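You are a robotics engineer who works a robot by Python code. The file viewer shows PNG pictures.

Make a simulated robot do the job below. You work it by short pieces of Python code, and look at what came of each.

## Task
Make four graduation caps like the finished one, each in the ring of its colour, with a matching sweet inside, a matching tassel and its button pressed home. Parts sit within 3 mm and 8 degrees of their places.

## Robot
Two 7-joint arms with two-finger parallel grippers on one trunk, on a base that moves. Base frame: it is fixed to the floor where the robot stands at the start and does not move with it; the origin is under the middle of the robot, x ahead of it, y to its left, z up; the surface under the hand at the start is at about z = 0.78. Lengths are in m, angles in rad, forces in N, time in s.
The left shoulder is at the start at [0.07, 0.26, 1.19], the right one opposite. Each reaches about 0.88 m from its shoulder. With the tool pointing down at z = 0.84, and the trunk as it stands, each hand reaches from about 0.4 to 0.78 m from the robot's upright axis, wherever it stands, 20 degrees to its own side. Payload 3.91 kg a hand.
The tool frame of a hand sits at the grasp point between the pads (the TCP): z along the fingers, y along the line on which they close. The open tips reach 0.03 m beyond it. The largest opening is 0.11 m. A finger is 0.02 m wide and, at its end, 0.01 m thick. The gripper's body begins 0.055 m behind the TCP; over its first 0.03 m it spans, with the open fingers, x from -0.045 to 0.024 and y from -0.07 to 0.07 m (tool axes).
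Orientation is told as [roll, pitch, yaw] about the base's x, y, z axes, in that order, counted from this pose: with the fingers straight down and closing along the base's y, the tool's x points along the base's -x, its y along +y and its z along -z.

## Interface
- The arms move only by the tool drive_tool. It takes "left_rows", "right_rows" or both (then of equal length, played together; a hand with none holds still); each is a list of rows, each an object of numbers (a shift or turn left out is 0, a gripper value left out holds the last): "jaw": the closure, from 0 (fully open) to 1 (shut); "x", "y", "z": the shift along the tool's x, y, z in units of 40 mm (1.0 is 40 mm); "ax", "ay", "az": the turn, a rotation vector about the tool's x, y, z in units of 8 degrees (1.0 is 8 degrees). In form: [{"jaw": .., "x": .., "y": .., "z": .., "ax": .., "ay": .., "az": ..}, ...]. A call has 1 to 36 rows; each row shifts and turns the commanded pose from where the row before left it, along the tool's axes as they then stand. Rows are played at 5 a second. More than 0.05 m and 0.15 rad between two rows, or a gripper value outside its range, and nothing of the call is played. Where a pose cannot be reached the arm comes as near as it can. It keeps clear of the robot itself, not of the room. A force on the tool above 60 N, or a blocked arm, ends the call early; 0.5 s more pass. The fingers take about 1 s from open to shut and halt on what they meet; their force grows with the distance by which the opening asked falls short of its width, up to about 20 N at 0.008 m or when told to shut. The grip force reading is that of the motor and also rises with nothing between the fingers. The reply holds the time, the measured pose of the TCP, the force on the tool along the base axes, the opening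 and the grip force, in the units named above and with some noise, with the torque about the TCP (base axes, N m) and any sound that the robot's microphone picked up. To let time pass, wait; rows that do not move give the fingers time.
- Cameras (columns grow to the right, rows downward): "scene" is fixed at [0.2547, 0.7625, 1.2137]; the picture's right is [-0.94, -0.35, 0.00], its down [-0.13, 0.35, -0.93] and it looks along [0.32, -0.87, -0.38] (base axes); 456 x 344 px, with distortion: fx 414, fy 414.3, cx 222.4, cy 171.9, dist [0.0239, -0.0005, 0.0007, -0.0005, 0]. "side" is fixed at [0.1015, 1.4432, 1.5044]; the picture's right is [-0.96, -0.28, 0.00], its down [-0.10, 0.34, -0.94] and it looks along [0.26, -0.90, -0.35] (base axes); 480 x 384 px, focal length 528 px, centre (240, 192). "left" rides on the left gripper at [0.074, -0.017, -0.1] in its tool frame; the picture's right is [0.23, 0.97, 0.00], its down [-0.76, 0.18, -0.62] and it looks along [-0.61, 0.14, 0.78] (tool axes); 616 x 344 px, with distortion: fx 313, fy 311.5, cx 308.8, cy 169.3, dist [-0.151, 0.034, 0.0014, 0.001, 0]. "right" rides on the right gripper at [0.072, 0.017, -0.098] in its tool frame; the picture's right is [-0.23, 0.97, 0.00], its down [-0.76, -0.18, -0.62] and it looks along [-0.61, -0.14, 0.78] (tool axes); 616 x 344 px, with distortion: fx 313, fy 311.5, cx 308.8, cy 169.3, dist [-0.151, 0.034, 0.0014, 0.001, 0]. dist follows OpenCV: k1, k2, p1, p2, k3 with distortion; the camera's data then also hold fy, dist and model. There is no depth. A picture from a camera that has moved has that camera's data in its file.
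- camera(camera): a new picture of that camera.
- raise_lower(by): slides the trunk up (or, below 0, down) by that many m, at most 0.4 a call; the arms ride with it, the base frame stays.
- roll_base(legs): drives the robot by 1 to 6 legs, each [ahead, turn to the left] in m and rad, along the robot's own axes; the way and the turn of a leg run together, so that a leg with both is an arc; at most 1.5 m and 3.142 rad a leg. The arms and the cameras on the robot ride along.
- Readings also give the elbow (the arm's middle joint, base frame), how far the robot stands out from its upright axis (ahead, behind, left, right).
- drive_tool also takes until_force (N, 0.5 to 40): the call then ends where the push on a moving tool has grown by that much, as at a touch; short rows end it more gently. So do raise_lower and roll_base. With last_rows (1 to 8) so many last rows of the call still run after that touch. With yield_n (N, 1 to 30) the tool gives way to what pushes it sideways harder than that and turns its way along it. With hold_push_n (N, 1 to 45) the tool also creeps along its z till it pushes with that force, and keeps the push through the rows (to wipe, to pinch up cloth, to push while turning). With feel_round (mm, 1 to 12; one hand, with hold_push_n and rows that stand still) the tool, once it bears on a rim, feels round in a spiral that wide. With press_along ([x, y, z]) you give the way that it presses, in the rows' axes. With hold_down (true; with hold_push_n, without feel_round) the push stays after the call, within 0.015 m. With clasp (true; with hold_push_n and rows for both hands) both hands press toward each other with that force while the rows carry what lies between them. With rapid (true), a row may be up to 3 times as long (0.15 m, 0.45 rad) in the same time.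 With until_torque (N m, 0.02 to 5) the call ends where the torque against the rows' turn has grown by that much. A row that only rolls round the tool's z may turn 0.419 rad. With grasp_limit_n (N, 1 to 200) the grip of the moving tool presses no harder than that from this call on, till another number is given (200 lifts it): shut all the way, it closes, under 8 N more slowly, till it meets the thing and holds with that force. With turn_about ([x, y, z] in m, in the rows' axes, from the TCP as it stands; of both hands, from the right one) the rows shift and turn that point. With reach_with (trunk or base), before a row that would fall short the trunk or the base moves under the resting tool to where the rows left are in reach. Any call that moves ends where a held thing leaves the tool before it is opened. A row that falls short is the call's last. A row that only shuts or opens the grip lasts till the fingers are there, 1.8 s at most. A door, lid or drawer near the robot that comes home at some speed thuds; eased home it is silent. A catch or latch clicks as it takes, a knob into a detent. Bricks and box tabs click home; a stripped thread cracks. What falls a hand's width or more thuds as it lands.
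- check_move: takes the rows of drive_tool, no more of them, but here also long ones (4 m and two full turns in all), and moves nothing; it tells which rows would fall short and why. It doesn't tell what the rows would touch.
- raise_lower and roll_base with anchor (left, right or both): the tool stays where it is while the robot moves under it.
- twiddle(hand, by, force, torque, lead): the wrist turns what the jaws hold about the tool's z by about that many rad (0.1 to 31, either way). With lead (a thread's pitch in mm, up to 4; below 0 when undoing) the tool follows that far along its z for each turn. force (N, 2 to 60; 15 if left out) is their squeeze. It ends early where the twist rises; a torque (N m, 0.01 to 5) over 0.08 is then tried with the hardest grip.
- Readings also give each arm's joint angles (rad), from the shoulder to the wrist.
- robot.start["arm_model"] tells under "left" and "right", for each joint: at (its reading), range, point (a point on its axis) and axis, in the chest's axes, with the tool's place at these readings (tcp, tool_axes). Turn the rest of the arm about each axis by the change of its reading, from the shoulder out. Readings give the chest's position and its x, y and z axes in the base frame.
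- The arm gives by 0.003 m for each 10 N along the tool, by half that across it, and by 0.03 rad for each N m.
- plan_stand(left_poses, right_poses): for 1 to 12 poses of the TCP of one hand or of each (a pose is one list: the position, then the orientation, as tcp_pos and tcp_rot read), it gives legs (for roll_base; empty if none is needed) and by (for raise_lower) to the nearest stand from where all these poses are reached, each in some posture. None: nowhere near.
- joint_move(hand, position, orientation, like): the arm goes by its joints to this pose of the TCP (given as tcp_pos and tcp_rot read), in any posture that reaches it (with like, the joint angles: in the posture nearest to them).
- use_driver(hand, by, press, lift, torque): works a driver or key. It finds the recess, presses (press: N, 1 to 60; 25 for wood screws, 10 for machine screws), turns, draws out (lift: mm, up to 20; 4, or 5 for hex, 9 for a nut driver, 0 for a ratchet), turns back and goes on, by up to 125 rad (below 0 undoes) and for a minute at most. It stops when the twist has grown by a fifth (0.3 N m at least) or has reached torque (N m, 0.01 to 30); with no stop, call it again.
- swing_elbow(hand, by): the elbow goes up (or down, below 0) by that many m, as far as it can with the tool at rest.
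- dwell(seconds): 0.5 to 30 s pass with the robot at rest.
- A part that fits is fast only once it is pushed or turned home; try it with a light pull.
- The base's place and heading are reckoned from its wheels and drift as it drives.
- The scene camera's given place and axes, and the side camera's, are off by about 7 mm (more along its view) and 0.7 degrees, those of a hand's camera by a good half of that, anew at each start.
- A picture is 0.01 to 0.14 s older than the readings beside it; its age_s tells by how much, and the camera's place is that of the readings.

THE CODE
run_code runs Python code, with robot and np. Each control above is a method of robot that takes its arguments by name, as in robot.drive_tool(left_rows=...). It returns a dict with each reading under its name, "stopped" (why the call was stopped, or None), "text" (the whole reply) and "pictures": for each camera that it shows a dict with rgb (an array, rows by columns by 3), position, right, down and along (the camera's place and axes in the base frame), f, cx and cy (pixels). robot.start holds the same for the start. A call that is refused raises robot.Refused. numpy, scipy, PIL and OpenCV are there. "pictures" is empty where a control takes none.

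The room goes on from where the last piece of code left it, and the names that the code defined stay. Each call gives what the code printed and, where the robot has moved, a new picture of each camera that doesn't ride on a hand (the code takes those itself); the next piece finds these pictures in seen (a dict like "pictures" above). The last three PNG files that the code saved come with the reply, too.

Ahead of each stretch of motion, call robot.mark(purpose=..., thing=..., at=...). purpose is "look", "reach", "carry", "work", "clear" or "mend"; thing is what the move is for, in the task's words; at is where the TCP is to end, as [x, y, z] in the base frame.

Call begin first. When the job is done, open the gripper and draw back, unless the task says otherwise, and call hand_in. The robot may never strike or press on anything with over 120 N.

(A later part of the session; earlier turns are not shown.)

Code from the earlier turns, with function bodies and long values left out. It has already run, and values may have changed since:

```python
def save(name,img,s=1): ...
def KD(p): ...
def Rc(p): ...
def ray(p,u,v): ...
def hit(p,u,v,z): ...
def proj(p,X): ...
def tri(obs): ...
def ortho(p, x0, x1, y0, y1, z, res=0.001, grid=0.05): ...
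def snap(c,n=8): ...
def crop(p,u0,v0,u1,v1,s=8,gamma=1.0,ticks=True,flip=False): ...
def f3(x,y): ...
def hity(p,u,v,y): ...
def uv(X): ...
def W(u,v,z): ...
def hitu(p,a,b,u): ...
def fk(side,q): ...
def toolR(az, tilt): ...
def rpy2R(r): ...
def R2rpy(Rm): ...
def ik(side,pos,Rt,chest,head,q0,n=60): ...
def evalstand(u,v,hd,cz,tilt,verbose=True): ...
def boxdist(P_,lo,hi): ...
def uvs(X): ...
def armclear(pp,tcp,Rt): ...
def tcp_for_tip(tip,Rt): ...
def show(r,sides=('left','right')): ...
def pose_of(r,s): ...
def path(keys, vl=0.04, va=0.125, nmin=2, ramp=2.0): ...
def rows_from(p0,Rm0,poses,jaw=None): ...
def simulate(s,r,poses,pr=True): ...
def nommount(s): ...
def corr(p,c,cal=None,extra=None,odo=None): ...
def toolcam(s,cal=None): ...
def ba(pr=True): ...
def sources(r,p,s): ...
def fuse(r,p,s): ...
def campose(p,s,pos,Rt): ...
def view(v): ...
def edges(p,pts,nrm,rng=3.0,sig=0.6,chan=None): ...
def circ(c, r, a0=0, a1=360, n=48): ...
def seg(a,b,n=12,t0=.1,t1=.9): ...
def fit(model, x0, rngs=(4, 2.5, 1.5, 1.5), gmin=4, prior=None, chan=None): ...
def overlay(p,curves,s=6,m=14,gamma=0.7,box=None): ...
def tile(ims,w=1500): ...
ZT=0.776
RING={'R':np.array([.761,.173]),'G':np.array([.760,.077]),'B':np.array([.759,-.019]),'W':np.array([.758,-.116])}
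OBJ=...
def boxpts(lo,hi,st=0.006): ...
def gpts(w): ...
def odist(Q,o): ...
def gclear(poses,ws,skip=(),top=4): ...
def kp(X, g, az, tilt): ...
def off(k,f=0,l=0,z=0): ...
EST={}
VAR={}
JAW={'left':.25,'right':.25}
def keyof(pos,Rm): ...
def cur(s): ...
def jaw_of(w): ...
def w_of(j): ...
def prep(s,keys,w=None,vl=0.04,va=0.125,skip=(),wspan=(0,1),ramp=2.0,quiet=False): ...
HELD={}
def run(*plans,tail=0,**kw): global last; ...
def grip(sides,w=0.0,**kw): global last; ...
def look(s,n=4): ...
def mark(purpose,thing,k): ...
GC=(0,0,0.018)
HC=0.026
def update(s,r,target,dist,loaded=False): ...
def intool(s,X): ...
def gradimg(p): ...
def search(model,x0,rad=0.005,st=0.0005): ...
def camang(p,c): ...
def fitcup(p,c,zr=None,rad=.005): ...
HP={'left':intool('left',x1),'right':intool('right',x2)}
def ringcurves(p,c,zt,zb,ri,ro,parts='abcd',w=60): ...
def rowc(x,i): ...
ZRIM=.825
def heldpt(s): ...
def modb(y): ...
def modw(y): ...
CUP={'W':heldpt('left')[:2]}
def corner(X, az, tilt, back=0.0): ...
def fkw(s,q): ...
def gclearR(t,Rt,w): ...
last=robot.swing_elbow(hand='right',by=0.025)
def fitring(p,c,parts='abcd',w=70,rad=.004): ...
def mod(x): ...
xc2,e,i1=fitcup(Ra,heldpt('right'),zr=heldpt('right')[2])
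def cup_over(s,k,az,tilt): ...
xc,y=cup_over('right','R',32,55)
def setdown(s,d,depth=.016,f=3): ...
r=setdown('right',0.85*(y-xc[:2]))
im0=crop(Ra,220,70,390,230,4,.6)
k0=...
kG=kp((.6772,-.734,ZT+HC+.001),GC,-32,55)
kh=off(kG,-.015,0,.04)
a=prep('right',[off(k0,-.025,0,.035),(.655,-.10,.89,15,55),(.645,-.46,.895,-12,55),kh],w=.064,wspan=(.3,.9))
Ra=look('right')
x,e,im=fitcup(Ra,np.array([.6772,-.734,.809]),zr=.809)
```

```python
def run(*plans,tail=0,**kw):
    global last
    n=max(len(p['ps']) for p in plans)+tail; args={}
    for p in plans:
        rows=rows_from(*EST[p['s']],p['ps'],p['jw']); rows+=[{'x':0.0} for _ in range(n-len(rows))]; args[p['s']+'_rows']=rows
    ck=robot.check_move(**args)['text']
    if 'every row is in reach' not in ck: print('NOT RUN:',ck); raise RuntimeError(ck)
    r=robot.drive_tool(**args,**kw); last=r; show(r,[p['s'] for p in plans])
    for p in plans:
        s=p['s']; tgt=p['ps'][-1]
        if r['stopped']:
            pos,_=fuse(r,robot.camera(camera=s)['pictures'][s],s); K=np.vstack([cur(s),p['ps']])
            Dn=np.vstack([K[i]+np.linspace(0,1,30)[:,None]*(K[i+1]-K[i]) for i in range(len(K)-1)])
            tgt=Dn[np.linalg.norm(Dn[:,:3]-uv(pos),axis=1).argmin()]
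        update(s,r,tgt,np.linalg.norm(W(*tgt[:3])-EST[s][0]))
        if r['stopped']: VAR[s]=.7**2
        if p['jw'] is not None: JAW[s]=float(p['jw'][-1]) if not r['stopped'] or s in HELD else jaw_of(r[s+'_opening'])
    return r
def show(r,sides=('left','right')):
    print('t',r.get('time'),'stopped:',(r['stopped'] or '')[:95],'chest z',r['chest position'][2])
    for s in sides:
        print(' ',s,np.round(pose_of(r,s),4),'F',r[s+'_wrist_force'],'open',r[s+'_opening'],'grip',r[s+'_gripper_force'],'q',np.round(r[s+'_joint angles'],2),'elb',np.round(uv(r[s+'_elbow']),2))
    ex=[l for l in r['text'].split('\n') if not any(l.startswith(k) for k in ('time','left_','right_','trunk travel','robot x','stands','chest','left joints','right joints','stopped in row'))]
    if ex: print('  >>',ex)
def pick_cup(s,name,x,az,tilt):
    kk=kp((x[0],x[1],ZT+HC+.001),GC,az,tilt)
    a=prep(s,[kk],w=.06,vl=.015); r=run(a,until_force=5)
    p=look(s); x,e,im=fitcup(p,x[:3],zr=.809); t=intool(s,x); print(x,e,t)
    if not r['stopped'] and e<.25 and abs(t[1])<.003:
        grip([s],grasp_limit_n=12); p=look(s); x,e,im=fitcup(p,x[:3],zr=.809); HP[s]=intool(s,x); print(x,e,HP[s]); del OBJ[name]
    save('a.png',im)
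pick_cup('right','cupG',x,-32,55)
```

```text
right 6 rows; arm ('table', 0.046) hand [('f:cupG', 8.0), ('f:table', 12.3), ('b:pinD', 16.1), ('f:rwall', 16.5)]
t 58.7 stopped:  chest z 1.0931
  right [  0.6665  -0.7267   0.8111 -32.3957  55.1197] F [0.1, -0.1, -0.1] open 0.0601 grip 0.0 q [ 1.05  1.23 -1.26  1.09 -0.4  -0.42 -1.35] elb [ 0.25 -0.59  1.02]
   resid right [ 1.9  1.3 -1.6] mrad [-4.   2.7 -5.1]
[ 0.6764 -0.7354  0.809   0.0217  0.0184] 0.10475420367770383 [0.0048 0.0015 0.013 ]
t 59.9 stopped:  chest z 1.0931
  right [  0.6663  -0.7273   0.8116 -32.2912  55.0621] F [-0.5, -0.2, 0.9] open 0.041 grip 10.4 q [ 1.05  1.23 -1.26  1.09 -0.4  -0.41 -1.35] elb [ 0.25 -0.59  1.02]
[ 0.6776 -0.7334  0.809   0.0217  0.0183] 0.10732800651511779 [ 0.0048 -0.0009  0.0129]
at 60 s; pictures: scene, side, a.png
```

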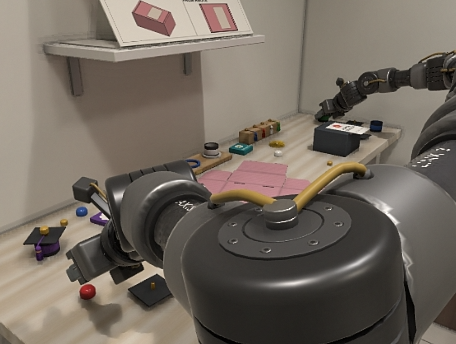

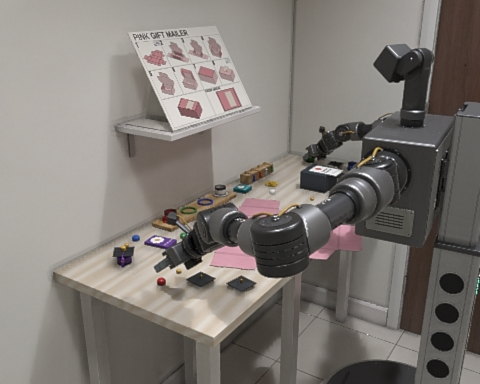

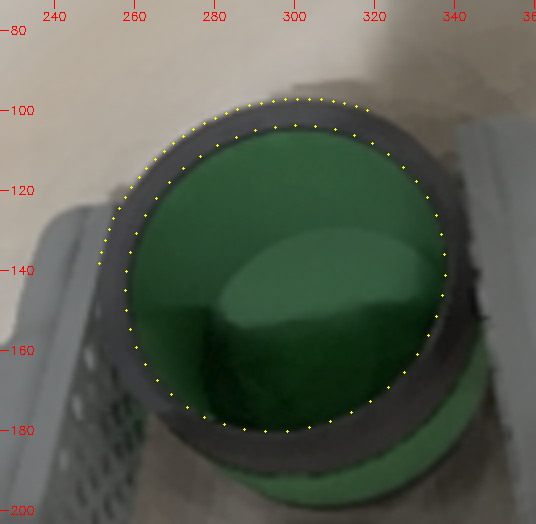

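```python
def cup_carry(s,k,az,tilt,via,parts='ac'):
    kk=kp((*RING[k],ZRIM),HP[s],az,tilt); kh=off(kk,-.06,0,.04)
    a=prep(s,via+[kh]); wc=simulate(s,last,np.vstack([a['ps'],path([kh,off(kk,0,0,.012),kk])]),False); print(wc,gclear([kk],.056))
    assert wc[1]>0.035
    run(a); p=look(s); y,e,c=fitring(p,RING[k],parts,75); print('ring',y,e,y-RING[k])
    xc,e,i1=fitcup(p,heldpt(s),zr=heldpt(s)[2]); print(e,intool(s,xc),HP[s])
    save('a.png',tile([overlay(p,c,4,30),crop(p,0,0,616,230,2)])); return y,xc
mark('carry','green cup',kp((*RING['G'],ZRIM),HP['right'],24,55))
y,xc=cup_carry('right','G',24,55,[off(cur('right'),-.005,.005,.05),(.65,-.50,.90,-14,55),(.655,-.20,.90,10,55)])
```

```text
right 23 rows; arm ('table', 0.055) hand [('f:table', 21.4), ('b:pinD', 23.4), ('f:rwall', 25.6), ('b:rwall', 25.6)]
('table', 0.055) [('f:ringG', 4.7), ('f:stand', 10.5), ('f:ringB', 25.3), ('f:table', 27.5)]
t 65.1 stopped:  chest z 1.0954
  right [ 0.6968  0.046   0.8673 24.12   54.9467] F [0.0, 0.7, -0.5] open 0.041 grip 11.8 q [ 1.31  0.25 -1.37  1.5  -0.76 -0.87 -1.23] elb [ 0.45 -0.29  1.  ]
   resid right [ 3.9  1.2 -1.2] mrad [ 0.3 -0.3  1.4]
ring [0.7587 0.0764] 0.319309355521207 [-0.0013  0.0003]
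0.1509627321385094 [ 0.0048 -0.0009  0.0129] [ 0.0048 -0.0009  0.0129]
at 65 s; pictures: scene, side, a.png
```

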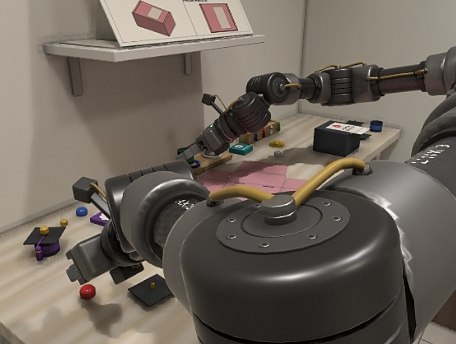

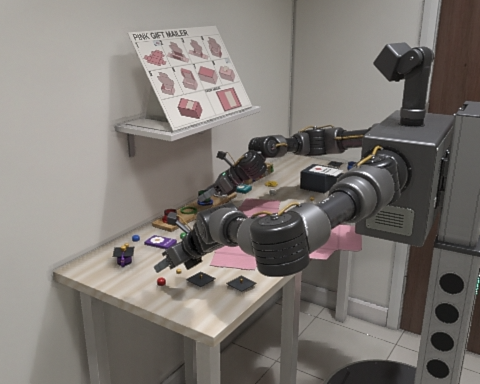

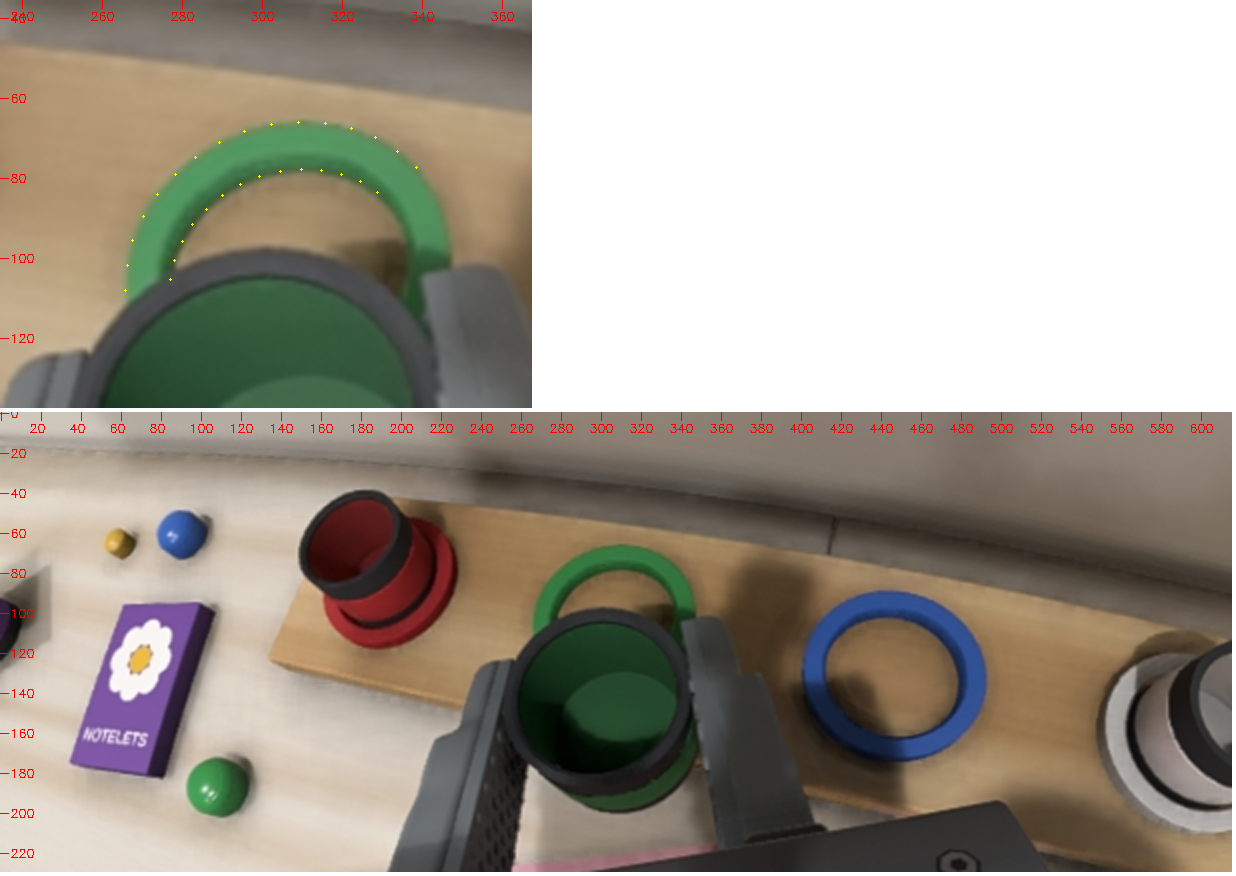

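```python
RING['G']=y+[-.0003,-.0001]
xc,y=cup_over('right','G',24,55)
```

```text
right 6 rows; arm ('shelf', 0.064) hand [('f:ringG', 15.7), ('f:stand', 21.5), ('f:wall', 35.2), ('f:ringB', 38.2)]
t 66.6 stopped:  chest z 1.0954
  right [ 0.7463  0.0675  0.8401 24.12   54.9467] F [-0.6, 0.2, 0.9] open 0.041 grip 12.3 q [ 1.31  0.15 -1.45  1.21 -0.56 -0.72 -1.39] elb [ 0.46 -0.25  1.  ]
   resid right [-0.2 -2.1  0.8] mrad [-0.6  0.2  1.6]
cup [0.7583 0.0752 0.8364 0.0217 0.0183] 0.15144824492445158
ring [0.7589 0.0772] 0.26722543215177613 ring-cup mm [0.6003 1.9395]
at 67 s; pictures: scene, side, a.png
```

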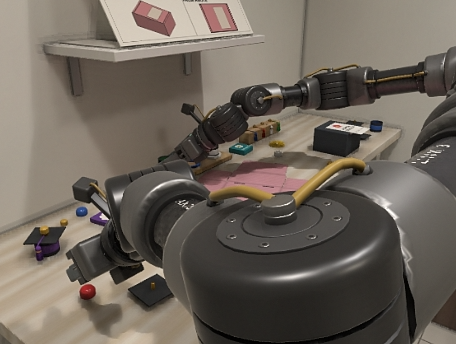

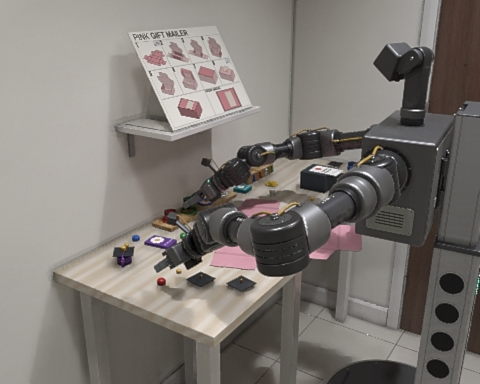

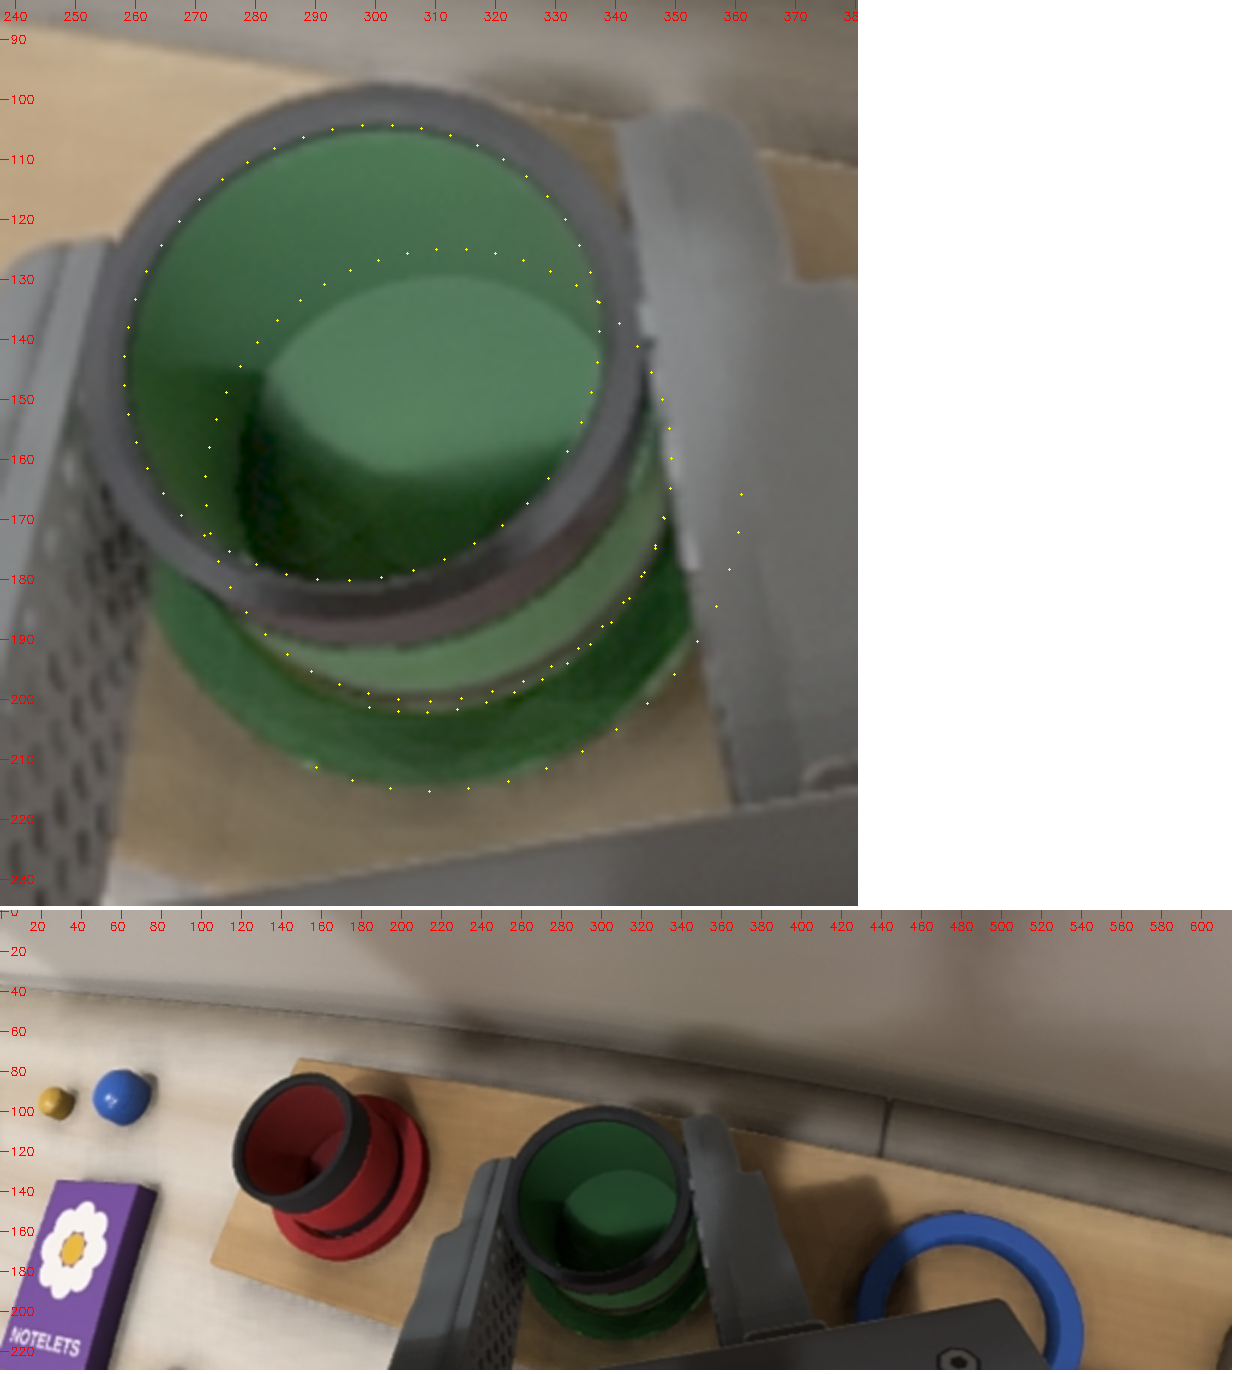

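```python
r=setdown('right',0.9*(y-xc[:2]))
Ra=look('right'); im0=crop(Ra,220,70,390,230,4,.6)
if r['stopped'] and heldpt('right')[2]<.828:
    CUP['G']=heldpt('right')[:2]; OBJ['cupG']=('c',*CUP['G'],.0215,.825); k0=cur('right')
    kB=kp((.4665,-.721,ZT+HC+.001),GC,-38,55); kh=off(kB,-.015,0,.04)
    mark('clear','green cup',kh); grip(['right'],w=.056)
    a=prep('right',[off(k0,-.025,0,.035),(.655,-.17,.895,10,55),(.60,-.46,.925,-14,55),(.50,-.65,.90,-32,55),kh],w=.064,wspan=(.3,.9)); print(gclear([kB],.066))
    back=path([kh,off(kB,0,0,0),off(kB,0,0,.06),(.50,-.65,.90,-32,55),(.60,-.46,.925,-14,55),(.69,-.05,.87,15,55)])
    simulate('right',last,np.vstack([a['ps'],back]))
    allp=np.vstack([a['ps'],back])[::2]
    print(len(allp),robot.check_move(right_rows=rows_from(*EST['right'],allp))['text'])
save('a.png',im0)
```

```text
t 68.8 stopped: stopped in row 8 (right hand): the force on the tool changed by as much as was asked; the comma chest z 1.0954
  right [ 0.7475  0.0703  0.8273 24.0262 55.1185] F [0.3, 0.7, -0.2] open 0.041 grip 12.2 q [ 1.3   0.14 -1.47  1.18 -0.52 -0.71 -1.41] elb [ 0.45 -0.25  0.99]
   resid right [ 0.3 -0.3 -0. ] mrad [-0.4 -1.9 -0.8]
held point [0.759  0.0769 0.8241]
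t 69.6 stopped:  chest z 1.0954
  right [ 0.7455  0.0706  0.8274 24.0835 55.0612] F [-0.1, -0.5, -0.2] open 0.056 grip 0.0 q [ 1.3   0.14 -1.47  1.19 -0.52 -0.71 -1.41] elb [ 0.45 -0.25  0.99]
right 25 rows; arm ('shelf', 0.054) hand [('f:cupG', 6.3), ('f:ringG', 12.5), ('f:stand', 18.3), ('f:cupB', 24.1)]
[('f:cupB', 12.0), ('f:table', 12.3), ('b:brdC', 21.1), ('f:rwall', 29.9)]
0 [ 0.743  0.07   0.836 24.032 55.028] e 0.000 [ 1.3   0.15 -1.45  1.22 -0.56 -0.73 -1.39] [ 0.46 -0.25  1.  ] ('table', 0.069)
3 [ 0.696 -0.004  0.878 20.647 55.018] e 0.000 [ 1.3   0.36 -1.32  1.6  -0.85 -0.9  -1.15] [ 0.45 -0.33  1.01] ('shelf', 0.054)
6 [ 0.668 -0.117  0.89  13.582 55.003] e 0.000 [ 1.28  0.59 -1.24  1.87 -1.08 -0.96 -0.91] [ 0.42 -0.42  1.01] ('shelf', 0.068)
9 [ 0.643 -0.23   0.903  5.565 55.   ] e 0.000 [ 1.28  0.83 -1.2   2.03 -1.21 -0.94 -0.74] [ 0.38 -0.49  1.03] ('box', 0.096)
12 [ 0.625 -0.345  0.917 -3.846 55.   ] e 0.000 [ 1.27  1.07 -1.16  2.09 -1.2  -0.88 -0.72] [ 0.31 -0.56  1.05] ('box', 0.08)
15 [  0.6    -0.458   0.925 -13.856  55.   ] e 0.000 [ 1.22  1.3  -1.12  2.07 -1.08 -0.82 -0.8 ] [ 0.24 -0.6   1.07] ('box', 0.082)
18 [  0.555  -0.565   0.918 -23.658  55.   ] e 0.000 [ 1.13  1.54 -1.15  2.03 -0.87 -0.76 -0.89] [ 0.16 -0.63  1.09] ('box', 0.079)
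21 [  0.491  -0.66    0.896 -33.106  55.   ] e 0.000 [ 1.03  1.75 -1.28  1.98 -0.57 -0.7  -0.96] [ 0.09 -0.63  1.12] ('rwall', 0.088)
24 [  0.443  -0.703   0.853 -38.     55.   ] e 0.000 [ 0.95  1.82 -1.48  1.94 -0.26 -0.69 -1.03] [ 0.07 -0.63  1.14] ('table', 0.086)
27 [  0.455  -0.712   0.849 -38.     55.   ] e 0.000 [ 0.96  1.79 -1.47  1.88 -0.27 -0.66 -1.04] [ 0.07 -0.63  1.13] ('table', 0.082)
30 [  0.506  -0.641   0.902 -31.141  55.   ] e 0.000 [ 1.05  1.71 -1.24  1.99 -0.64 -0.71 -0.95] [ 0.1  -0.63  1.12] ('rwall', 0.088)
33 [  0.565  -0.54    0.92  -21.251  55.   ] e 0.000 [ 1.13  1.49 -1.12  2.05 -0.92 -0.77 -0.87] [ 0.17 -0.62  1.08] ('box', 0.078)
36 [  0.61   -0.431   0.925 -11.621  55.   ] e 0.000 [ 1.22  1.24 -1.1   2.07 -1.13 -0.83 -0.78] [ 0.26 -0.59  1.06] ('box', 0.082)
39 [ 0.642 -0.318  0.916 -2.955 55.   ] e 0.000 [ 1.27  0.98 -1.13  2.03 -1.24 -0.9  -0.72] [ 0.34 -0.53  1.04] ('box', 0.089)
42 [ 0.666 -0.203  0.9    5.032 55.   ] e 0.000 [ 1.27  0.73 -1.18  1.93 -1.2  -0.97 -0.78] [ 0.4  -0.46  1.02] ('box', 0.083)
45 [ 0.685 -0.088  0.878 12.565 55.   ] e 0.000 [ 1.26  0.5  -1.24  1.76 -1.02 -1.   -0.98] [ 0.43 -0.39  1.  ] ('shelf', 0.061)
47 [ 0.69 -0.05  0.87 15.   55.  ] e 0.000 [ 1.26  0.43 -1.27  1.69 -0.93 -0.99 -1.07] [ 0.44 -0.36  0.99] ('box', 0.06)
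24 every row is in reach
at 70 s; pictures: scene, side, a.png
```

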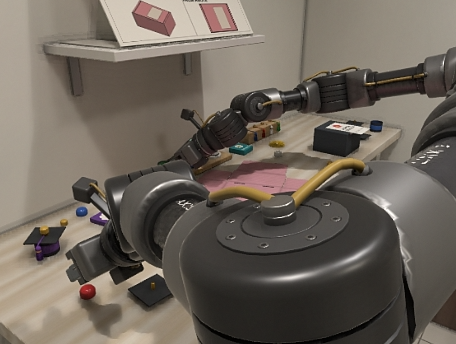

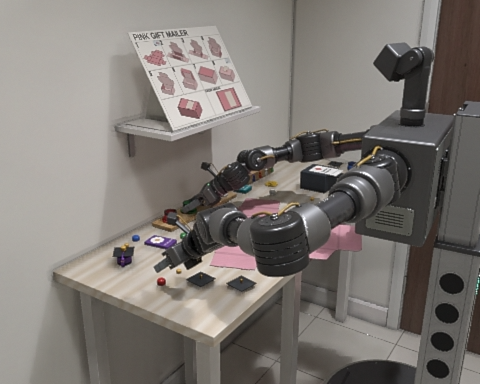

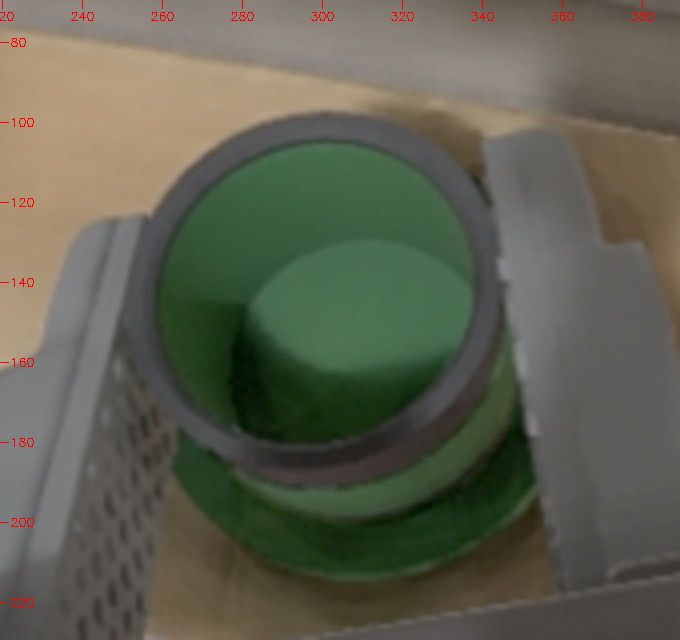

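```python
mark('reach','blue cup',kB); run(a)
Ra=look('right'); x,e,im=fitcup(Ra,np.array([.4665,-.721,.809]),zr=.809,rad=.008); print(x,e)
RbD=Ra
save('a.png',tile([crop(Ra,0,0,616,230,2.4),im]))
```

```text
t 75.2 stopped:  chest z 1.094
  right [  0.4386  -0.7039   0.8534 -38.1453  54.9473] F [0.9, -0.7, 0.5] open 0.0635 grip 0.1 q [ 0.92  1.83 -1.46  1.95 -0.26 -0.69 -1.02] elb [ 0.06 -0.63  1.14]
   resid right [-4.  -0.8  0.5] mrad [-1.5  2.4 -1.1]
[ 0.467  -0.7204  0.809   0.0214  0.0181] 0.11552015447425806
at 75 s; pictures: scene, side, a.png
```

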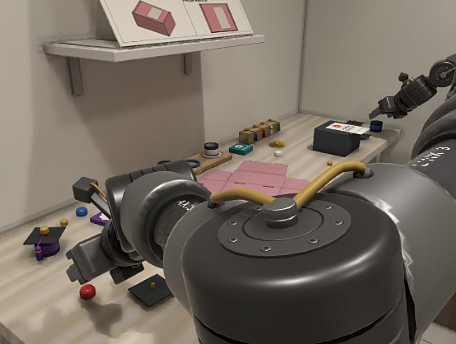

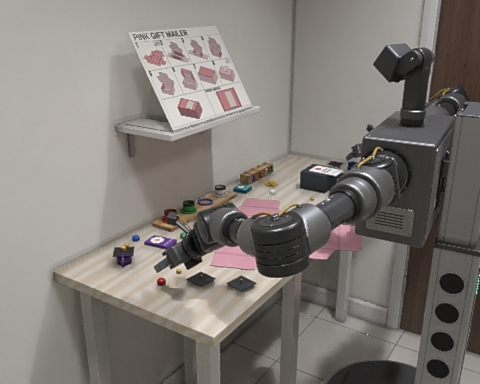

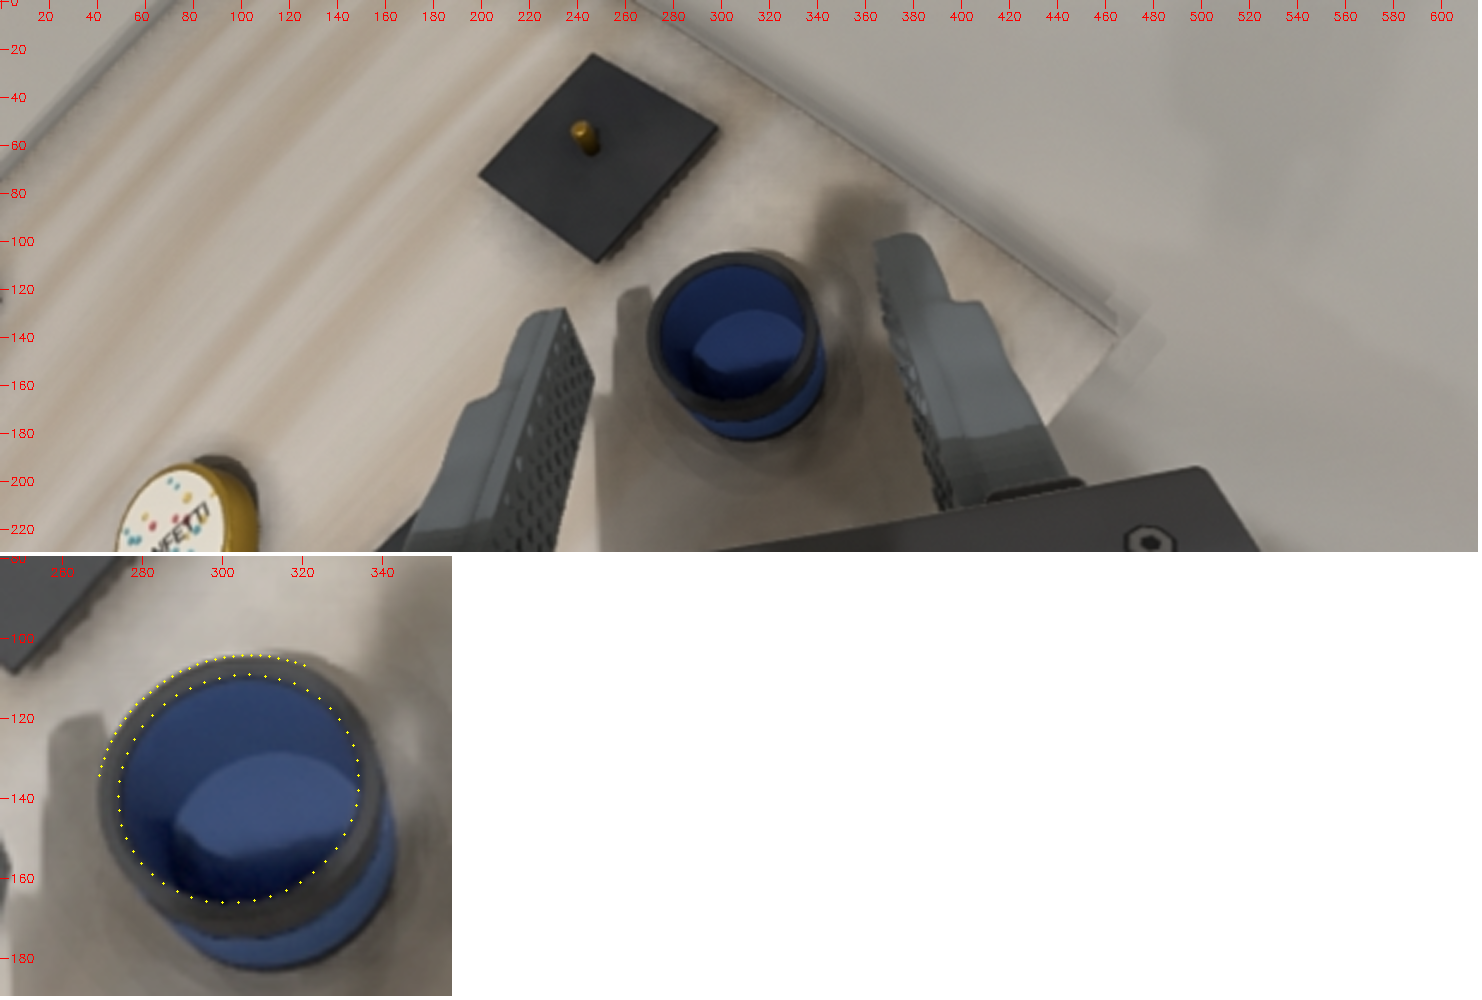

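```python
GC=(0,-0.001,0.018)
pick_cup('right','cupB',x,-38,55)
if 'right' in HELD and HELD['right']>.035:
    mark('carry','blue cup',kp((*RING['B'],ZRIM),HP['right'],17,55))
    y,xc=cup_carry('right','B',17,55,[off(cur('right'),0,0,.055),(.51,-.64,.91,-30,55),(.60,-.46,.925,-14,55),(.655,-.22,.90,6,55)])
```

```text
right 5 rows; arm ('table', 0.046) hand [('f:cupB', 8.9), ('f:table', 12.3), ('b:brdC', 21.1), ('f:brdD', 30.5)]
t 77.6 stopped:  chest z 1.094
  right [  0.4554  -0.711    0.8121 -38.1141  54.7175] F [-0.8, -0.5, 0.4] open 0.0604 grip 0.1 q [ 0.88  1.74 -1.52  1.84 -0.13 -0.68 -1.06] elb [ 0.09 -0.64  1.11]
   resid right [ 0.6  1.3 -1. ] mrad [ 4.4  1.9 -1.9]
[ 0.4667 -0.7209  0.809   0.0216  0.0183] 0.13240034667841644 [0.0055 0.0002 0.0145]
t 78.9 stopped:  chest z 1.094
  right [  0.4557  -0.7111   0.8118 -38.1141  54.7175] F [0.3, 0.4, -0.2] open 0.0413 grip 11.1 q [ 0.88  1.74 -1.52  1.84 -0.13 -0.68 -1.06] elb [ 0.1  -0.63  1.11]
[ 0.4674 -0.7201  0.809   0.0217  0.0183] 0.11772543270696859 [ 0.0055 -0.0008  0.0145]
right 22 rows; arm ('box', 0.05) hand [('f:table', 21.7), ('b:brdC', 30.6), ('f:brdD', 36.3), ('f:rwall', 40.1)]
('box', 0.05) [('f:ringB', 5.0), ('f:stand', 10.8), ('f:cupW', 22.9), ('f:ringW', 25.1)]
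t 83.7 stopped:  chest z 1.0941
  right [ 0.6873 -0.0419  0.8708 16.759  54.7193] F [0.4, -0.2, 0.3] open 0.0412 grip 11.5 q [ 1.27  0.42 -1.29  1.69 -0.92 -0.96 -1.07] elb [ 0.44 -0.36  1.  ]
   resid right [-0.7  1.7  2.1] mrad [ 4.9  3.5 -4.2]
ring [ 0.7576 -0.0206] 0.4283078110986105 [-0.0014 -0.0003]
0.21279057806746693 [ 0.0052 -0.0007  0.0141] [ 0.0055 -0.0008  0.0145]
at 84 s; pictures: scene, side, a.png
```

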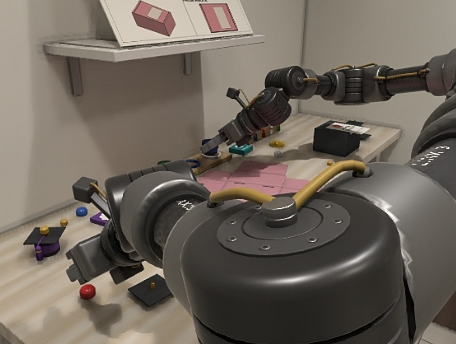

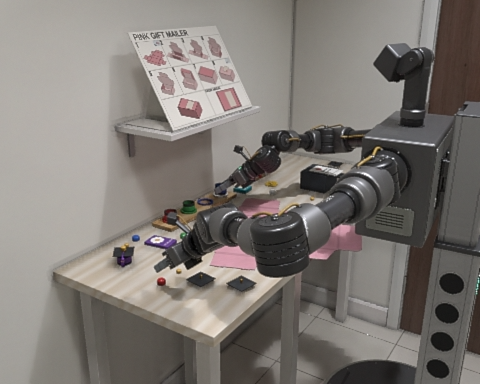

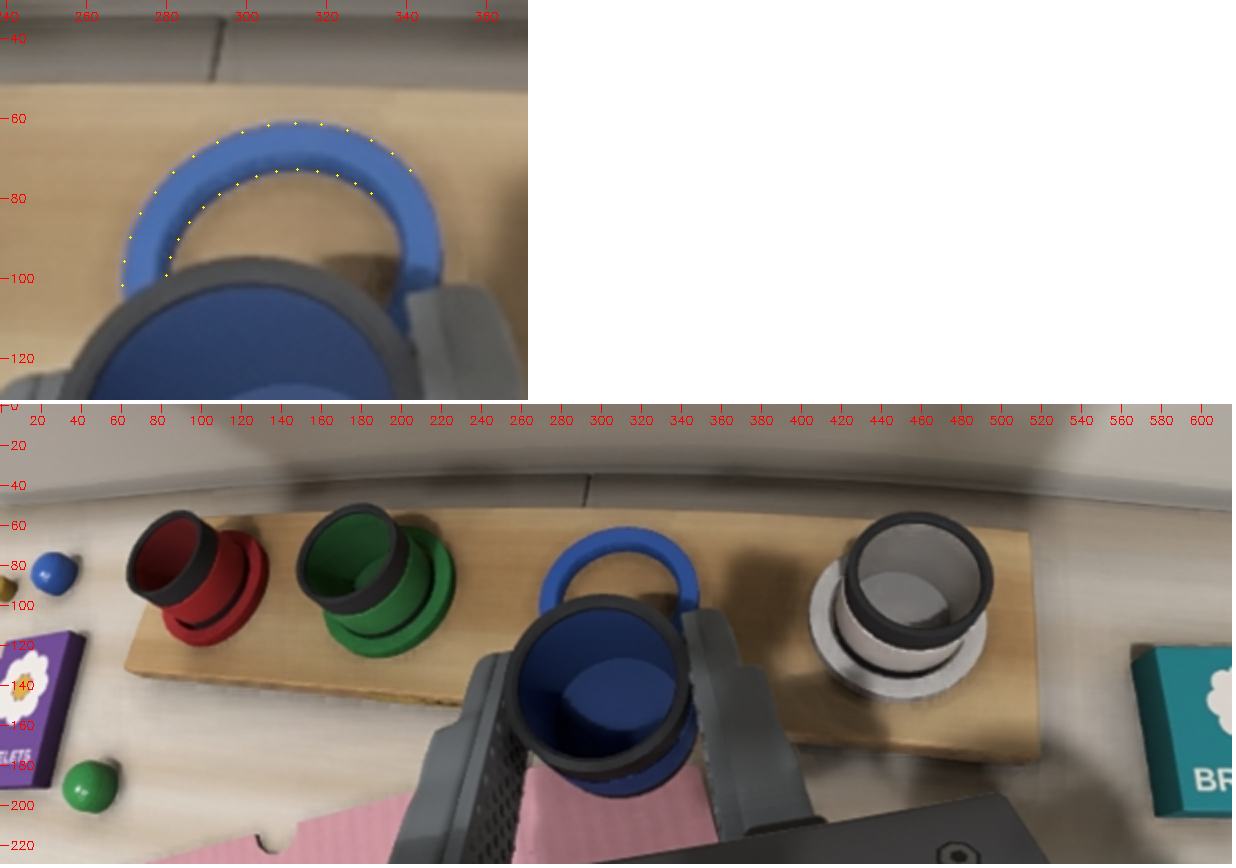

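```python
RING['B']=y; HP['right']=intool('right',xc)
xc,y=cup_over('right','B',17,55)
```

```text
right 6 rows; arm ('box', 0.064) hand [('f:ringB', 16.0), ('f:stand', 21.8), ('f:cupW', 31.7), ('f:ringW', 38.2)]
t 85.2 stopped:  chest z 1.0941
  right [ 0.7459 -0.0265  0.84   17.1442 55.3482] F [-0.3, 0.4, 0.0] open 0.0412 grip 12.0 q [ 1.28  0.35 -1.4   1.41 -0.61 -0.82 -1.33] elb [ 0.44 -0.33  0.99]
   resid right [ 1.1 -0.9  0.2] mrad [-3.3 -6.3  2. ]
cup [ 0.758  -0.021   0.8361  0.0222  0.0179] 0.21083260756873212
ring [ 0.7573 -0.0189] 0.2663194526296608 ring-cup mm [-0.7842  2.1059]
at 85 s; pictures: scene, side, a.png
```

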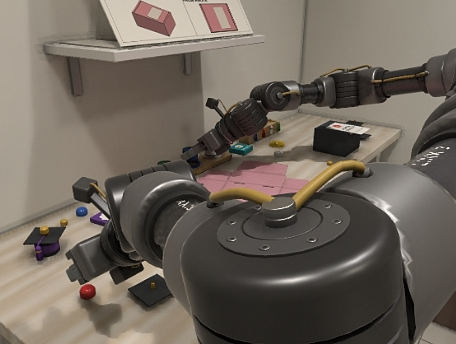

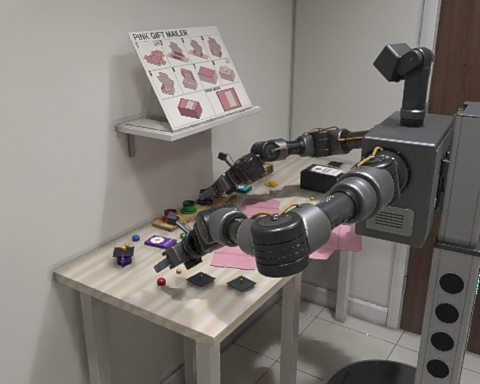

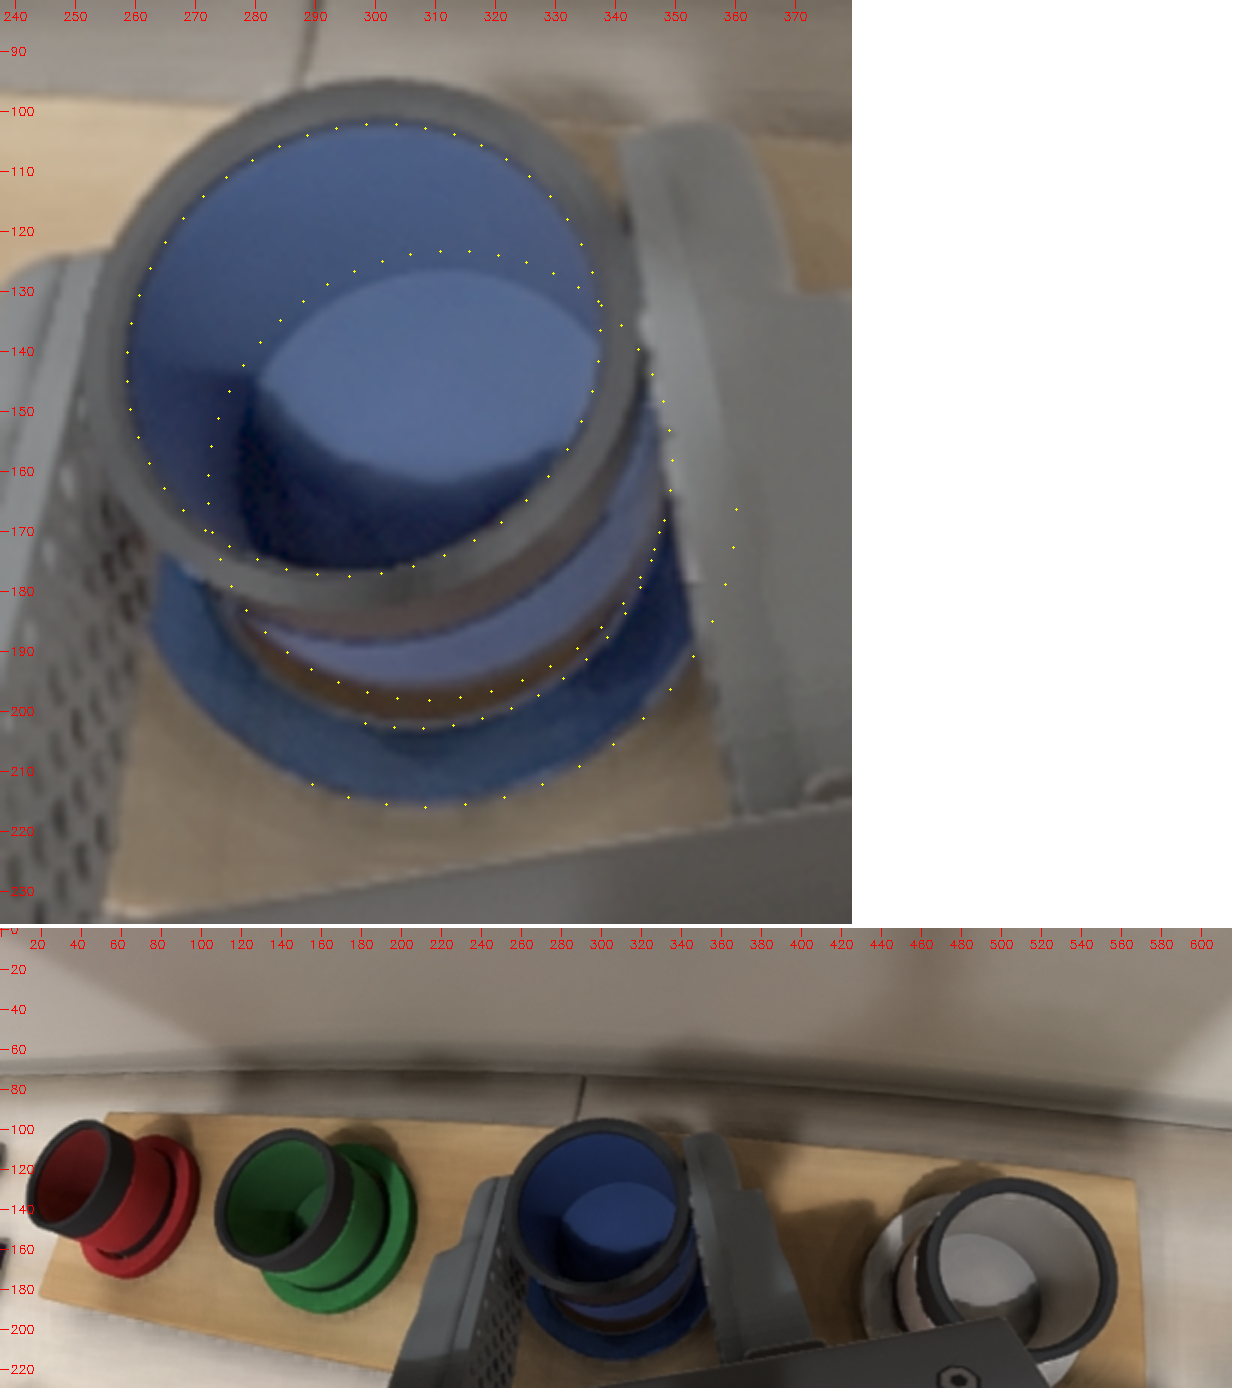

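```python
r=setdown('right',0.9*(y-xc[:2]))
Ra=look('right'); im0=crop(Ra,220,70,390,230,4,.6)
if r['stopped'] and heldpt('right')[2]<.828:
    CUP['B']=heldpt('right')[:2]; OBJ['cupB']=('c',*CUP['B'],.0215,.825); k0=cur('right')
    for az,tl in ((5,45),(10,48),(-5,45)):
        kS=corner((.619,-.272,.782),az,tl); kh=off(kS,-.015,0,.05)
        if az==5: mark('clear','blue cup',kh); grip(['right'],w=.056)
        a=prep('right',[off(k0,-.025,0,.035),(.64,-.17,.885,10,50),kh],w=.045,wspan=(.3,.9)); print(gclear([kS],.045))
        simulate('right',last,np.vstack([a['ps'],path([kh,kS])]))
save('a.png',im0)
```

```text
t 87.2 stopped: stopped in row 8 (right hand): the force on the tool changed by as much as was asked; the comma chest z 1.094
  right [ 0.7445 -0.0249  0.8271 17.0296 55.3482] F [0.5, -0.4, 0.8] open 0.0412 grip 11.6 q [ 1.26  0.35 -1.42  1.4  -0.57 -0.82 -1.35] elb [ 0.44 -0.33  0.99]
   resid right [ 0.7 -0.9  0. ] mrad [-2.9 -4.3  1. ]
held point [ 0.7575 -0.0193  0.8238]
t 87.8 stopped:  chest z 1.0941
  right [ 0.7447 -0.0247  0.8269 17.1813 55.2906] F [0.3, -0.1, 0.2] open 0.0559 grip 0.0 q [ 1.26  0.34 -1.42  1.4  -0.57 -0.82 -1.35] elb [ 0.44 -0.33  0.99]
right 11 rows; arm ('shelf', 0.056) hand [('f:cupB', 6.7), ('f:ringB', 12.1), ('f:stand', 17.9), ('f:cupW', 25.2)]
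[('f:table', 5.9), ('f:swW', 10.5), ('b:box', 22.0), ('b:table', 40.9)]
0 [ 0.74  -0.025  0.836 17.058 55.201] e 0.000 [ 1.27  0.35 -1.4   1.42 -0.61 -0.83 -1.32] [ 0.44 -0.33  0.99] ('box', 0.064)
3 [ 0.684 -0.083  0.877 14.588 53.475] e 0.000 [ 1.27  0.5  -1.24  1.74 -1.03 -0.95 -1.  ] [ 0.43 -0.38  1.  ] ('shelf', 0.056)
6 [ 0.635 -0.18   0.885  9.529 49.588] e 0.000 [ 1.28  0.69 -1.18  1.98 -1.36 -0.89 -0.66] [ 0.4  -0.45  1.02] ('box', 0.082)
9 [ 0.593 -0.267  0.863  5.355 45.408] e 0.000 [ 1.22  0.91 -1.15  2.13 -1.37 -0.81 -0.61] [ 0.35 -0.52  1.02] ('box', 0.085)
12 [ 0.597 -0.274  0.835  5.    45.   ] e 0.000 [ 1.13  0.93 -1.15  2.08 -1.24 -0.85 -0.75] [ 0.34 -0.52  1.  ] ('box', 0.064)
14 [ 0.604 -0.273  0.81   5.    45.   ] e 0.000 [ 1.06  0.93 -1.15  2.02 -1.1  -0.88 -0.89] [ 0.33 -0.52  0.98] ('table', 0.055)
right 11 rows; arm ('shelf', 0.055) hand [('f:cupB', 6.7), ('f:ringB', 12.2), ('f:stand', 18.0), ('b:box', 20.6)]
[('f:table', 5.9), ('b:box', 9.7), ('f:swW', 10.5), ('b:boxcard', 29.0)]
0 [ 0.74  -0.025  0.836 17.058 55.201] e 0.000 [ 1.27  0.35 -1.4   1.42 -0.61 -0.83 -1.32] [ 0.44 -0.33  0.99] ('box', 0.064)
3 [ 0.683 -0.084  0.878 13.777 53.159] e 0.000 [ 1.27  0.49 -1.23  1.74 -1.07 -0.96 -0.97] [ 0.43 -0.38  1.  ] ('shelf', 0.055)
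6 [ 0.634 -0.181  0.885 10.    49.725] e 0.000 [ 1.27  0.7  -1.16  1.99 -1.35 -0.89 -0.68] [ 0.4  -0.45  1.01] ('box', 0.079)
9 [ 0.592 -0.27   0.862 10.    48.072] e 0.000 [ 1.13  0.98 -1.1   2.14 -1.19 -0.81 -0.85] [ 0.33 -0.54  1.01] ('box', 0.075)
12 [ 0.596 -0.276  0.834 10.    48.   ] e 0.000 [ 1.04  1.   -1.09  2.1  -1.02 -0.83 -1.01] [ 0.31 -0.54  0.99] ('box', 0.054)
14 [ 0.603 -0.275  0.809 10.    48.   ] e 0.000 [ 0.97  0.99 -1.1   2.04 -0.88 -0.85 -1.15] [ 0.31 -0.54  0.98] ('box', 0.047)
right 11 rows; arm ('shelf', 0.057) hand [('f:cupB', 6.7), ('f:ringB', 12.0), ('f:stand', 17.8), ('f:cupW', 25.2)]
[('f:table', 5.9), ('f:swW', 10.5), ('b:box', 40.1), ('b:table', 40.9)]
0 [ 0.74  -0.025  0.836 17.058 55.201] e 0.000 [ 1.27  0.35 -1.4   1.42 -0.61 -0.83 -1.32] [ 0.44 -0.33  0.99] ('box', 0.064)
3 [ 0.685 -0.081  0.877 15.109 53.536] e 0.000 [ 1.27  0.5  -1.24  1.74 -1.02 -0.94 -1.01] [ 0.43 -0.38  1.  ] ('shelf', 0.057)
6 [ 0.636 -0.177  0.885  9.407 49.696] e 0.000 [ 1.29  0.68 -1.19  1.98 -1.36 -0.89 -0.65] [ 0.41 -0.45  1.02] ('box', 0.083)
9 [ 0.593 -0.262  0.863 -3.473 45.424] e 0.000 [ 1.5   0.82 -1.54  2.13 -1.44 -0.84 -0.2 ] [ 0.39 -0.49  1.07] ('box', 0.098)
12 [ 0.597 -0.27   0.835 -5.    45.   ] e 0.000 [ 1.45  0.83 -1.58  2.08 -1.33 -0.89 -0.27] [ 0.38 -0.49  1.06] ('box', 0.079)
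14 [ 0.604 -0.271  0.81  -5.    45.   ] e 0.000 [ 1.38  0.84 -1.58  2.02 -1.2  -0.93 -0.4 ] [ 0.38 -0.49  1.04] ('table', 0.055)
at 88 s; pictures: scene, side, a.png
```

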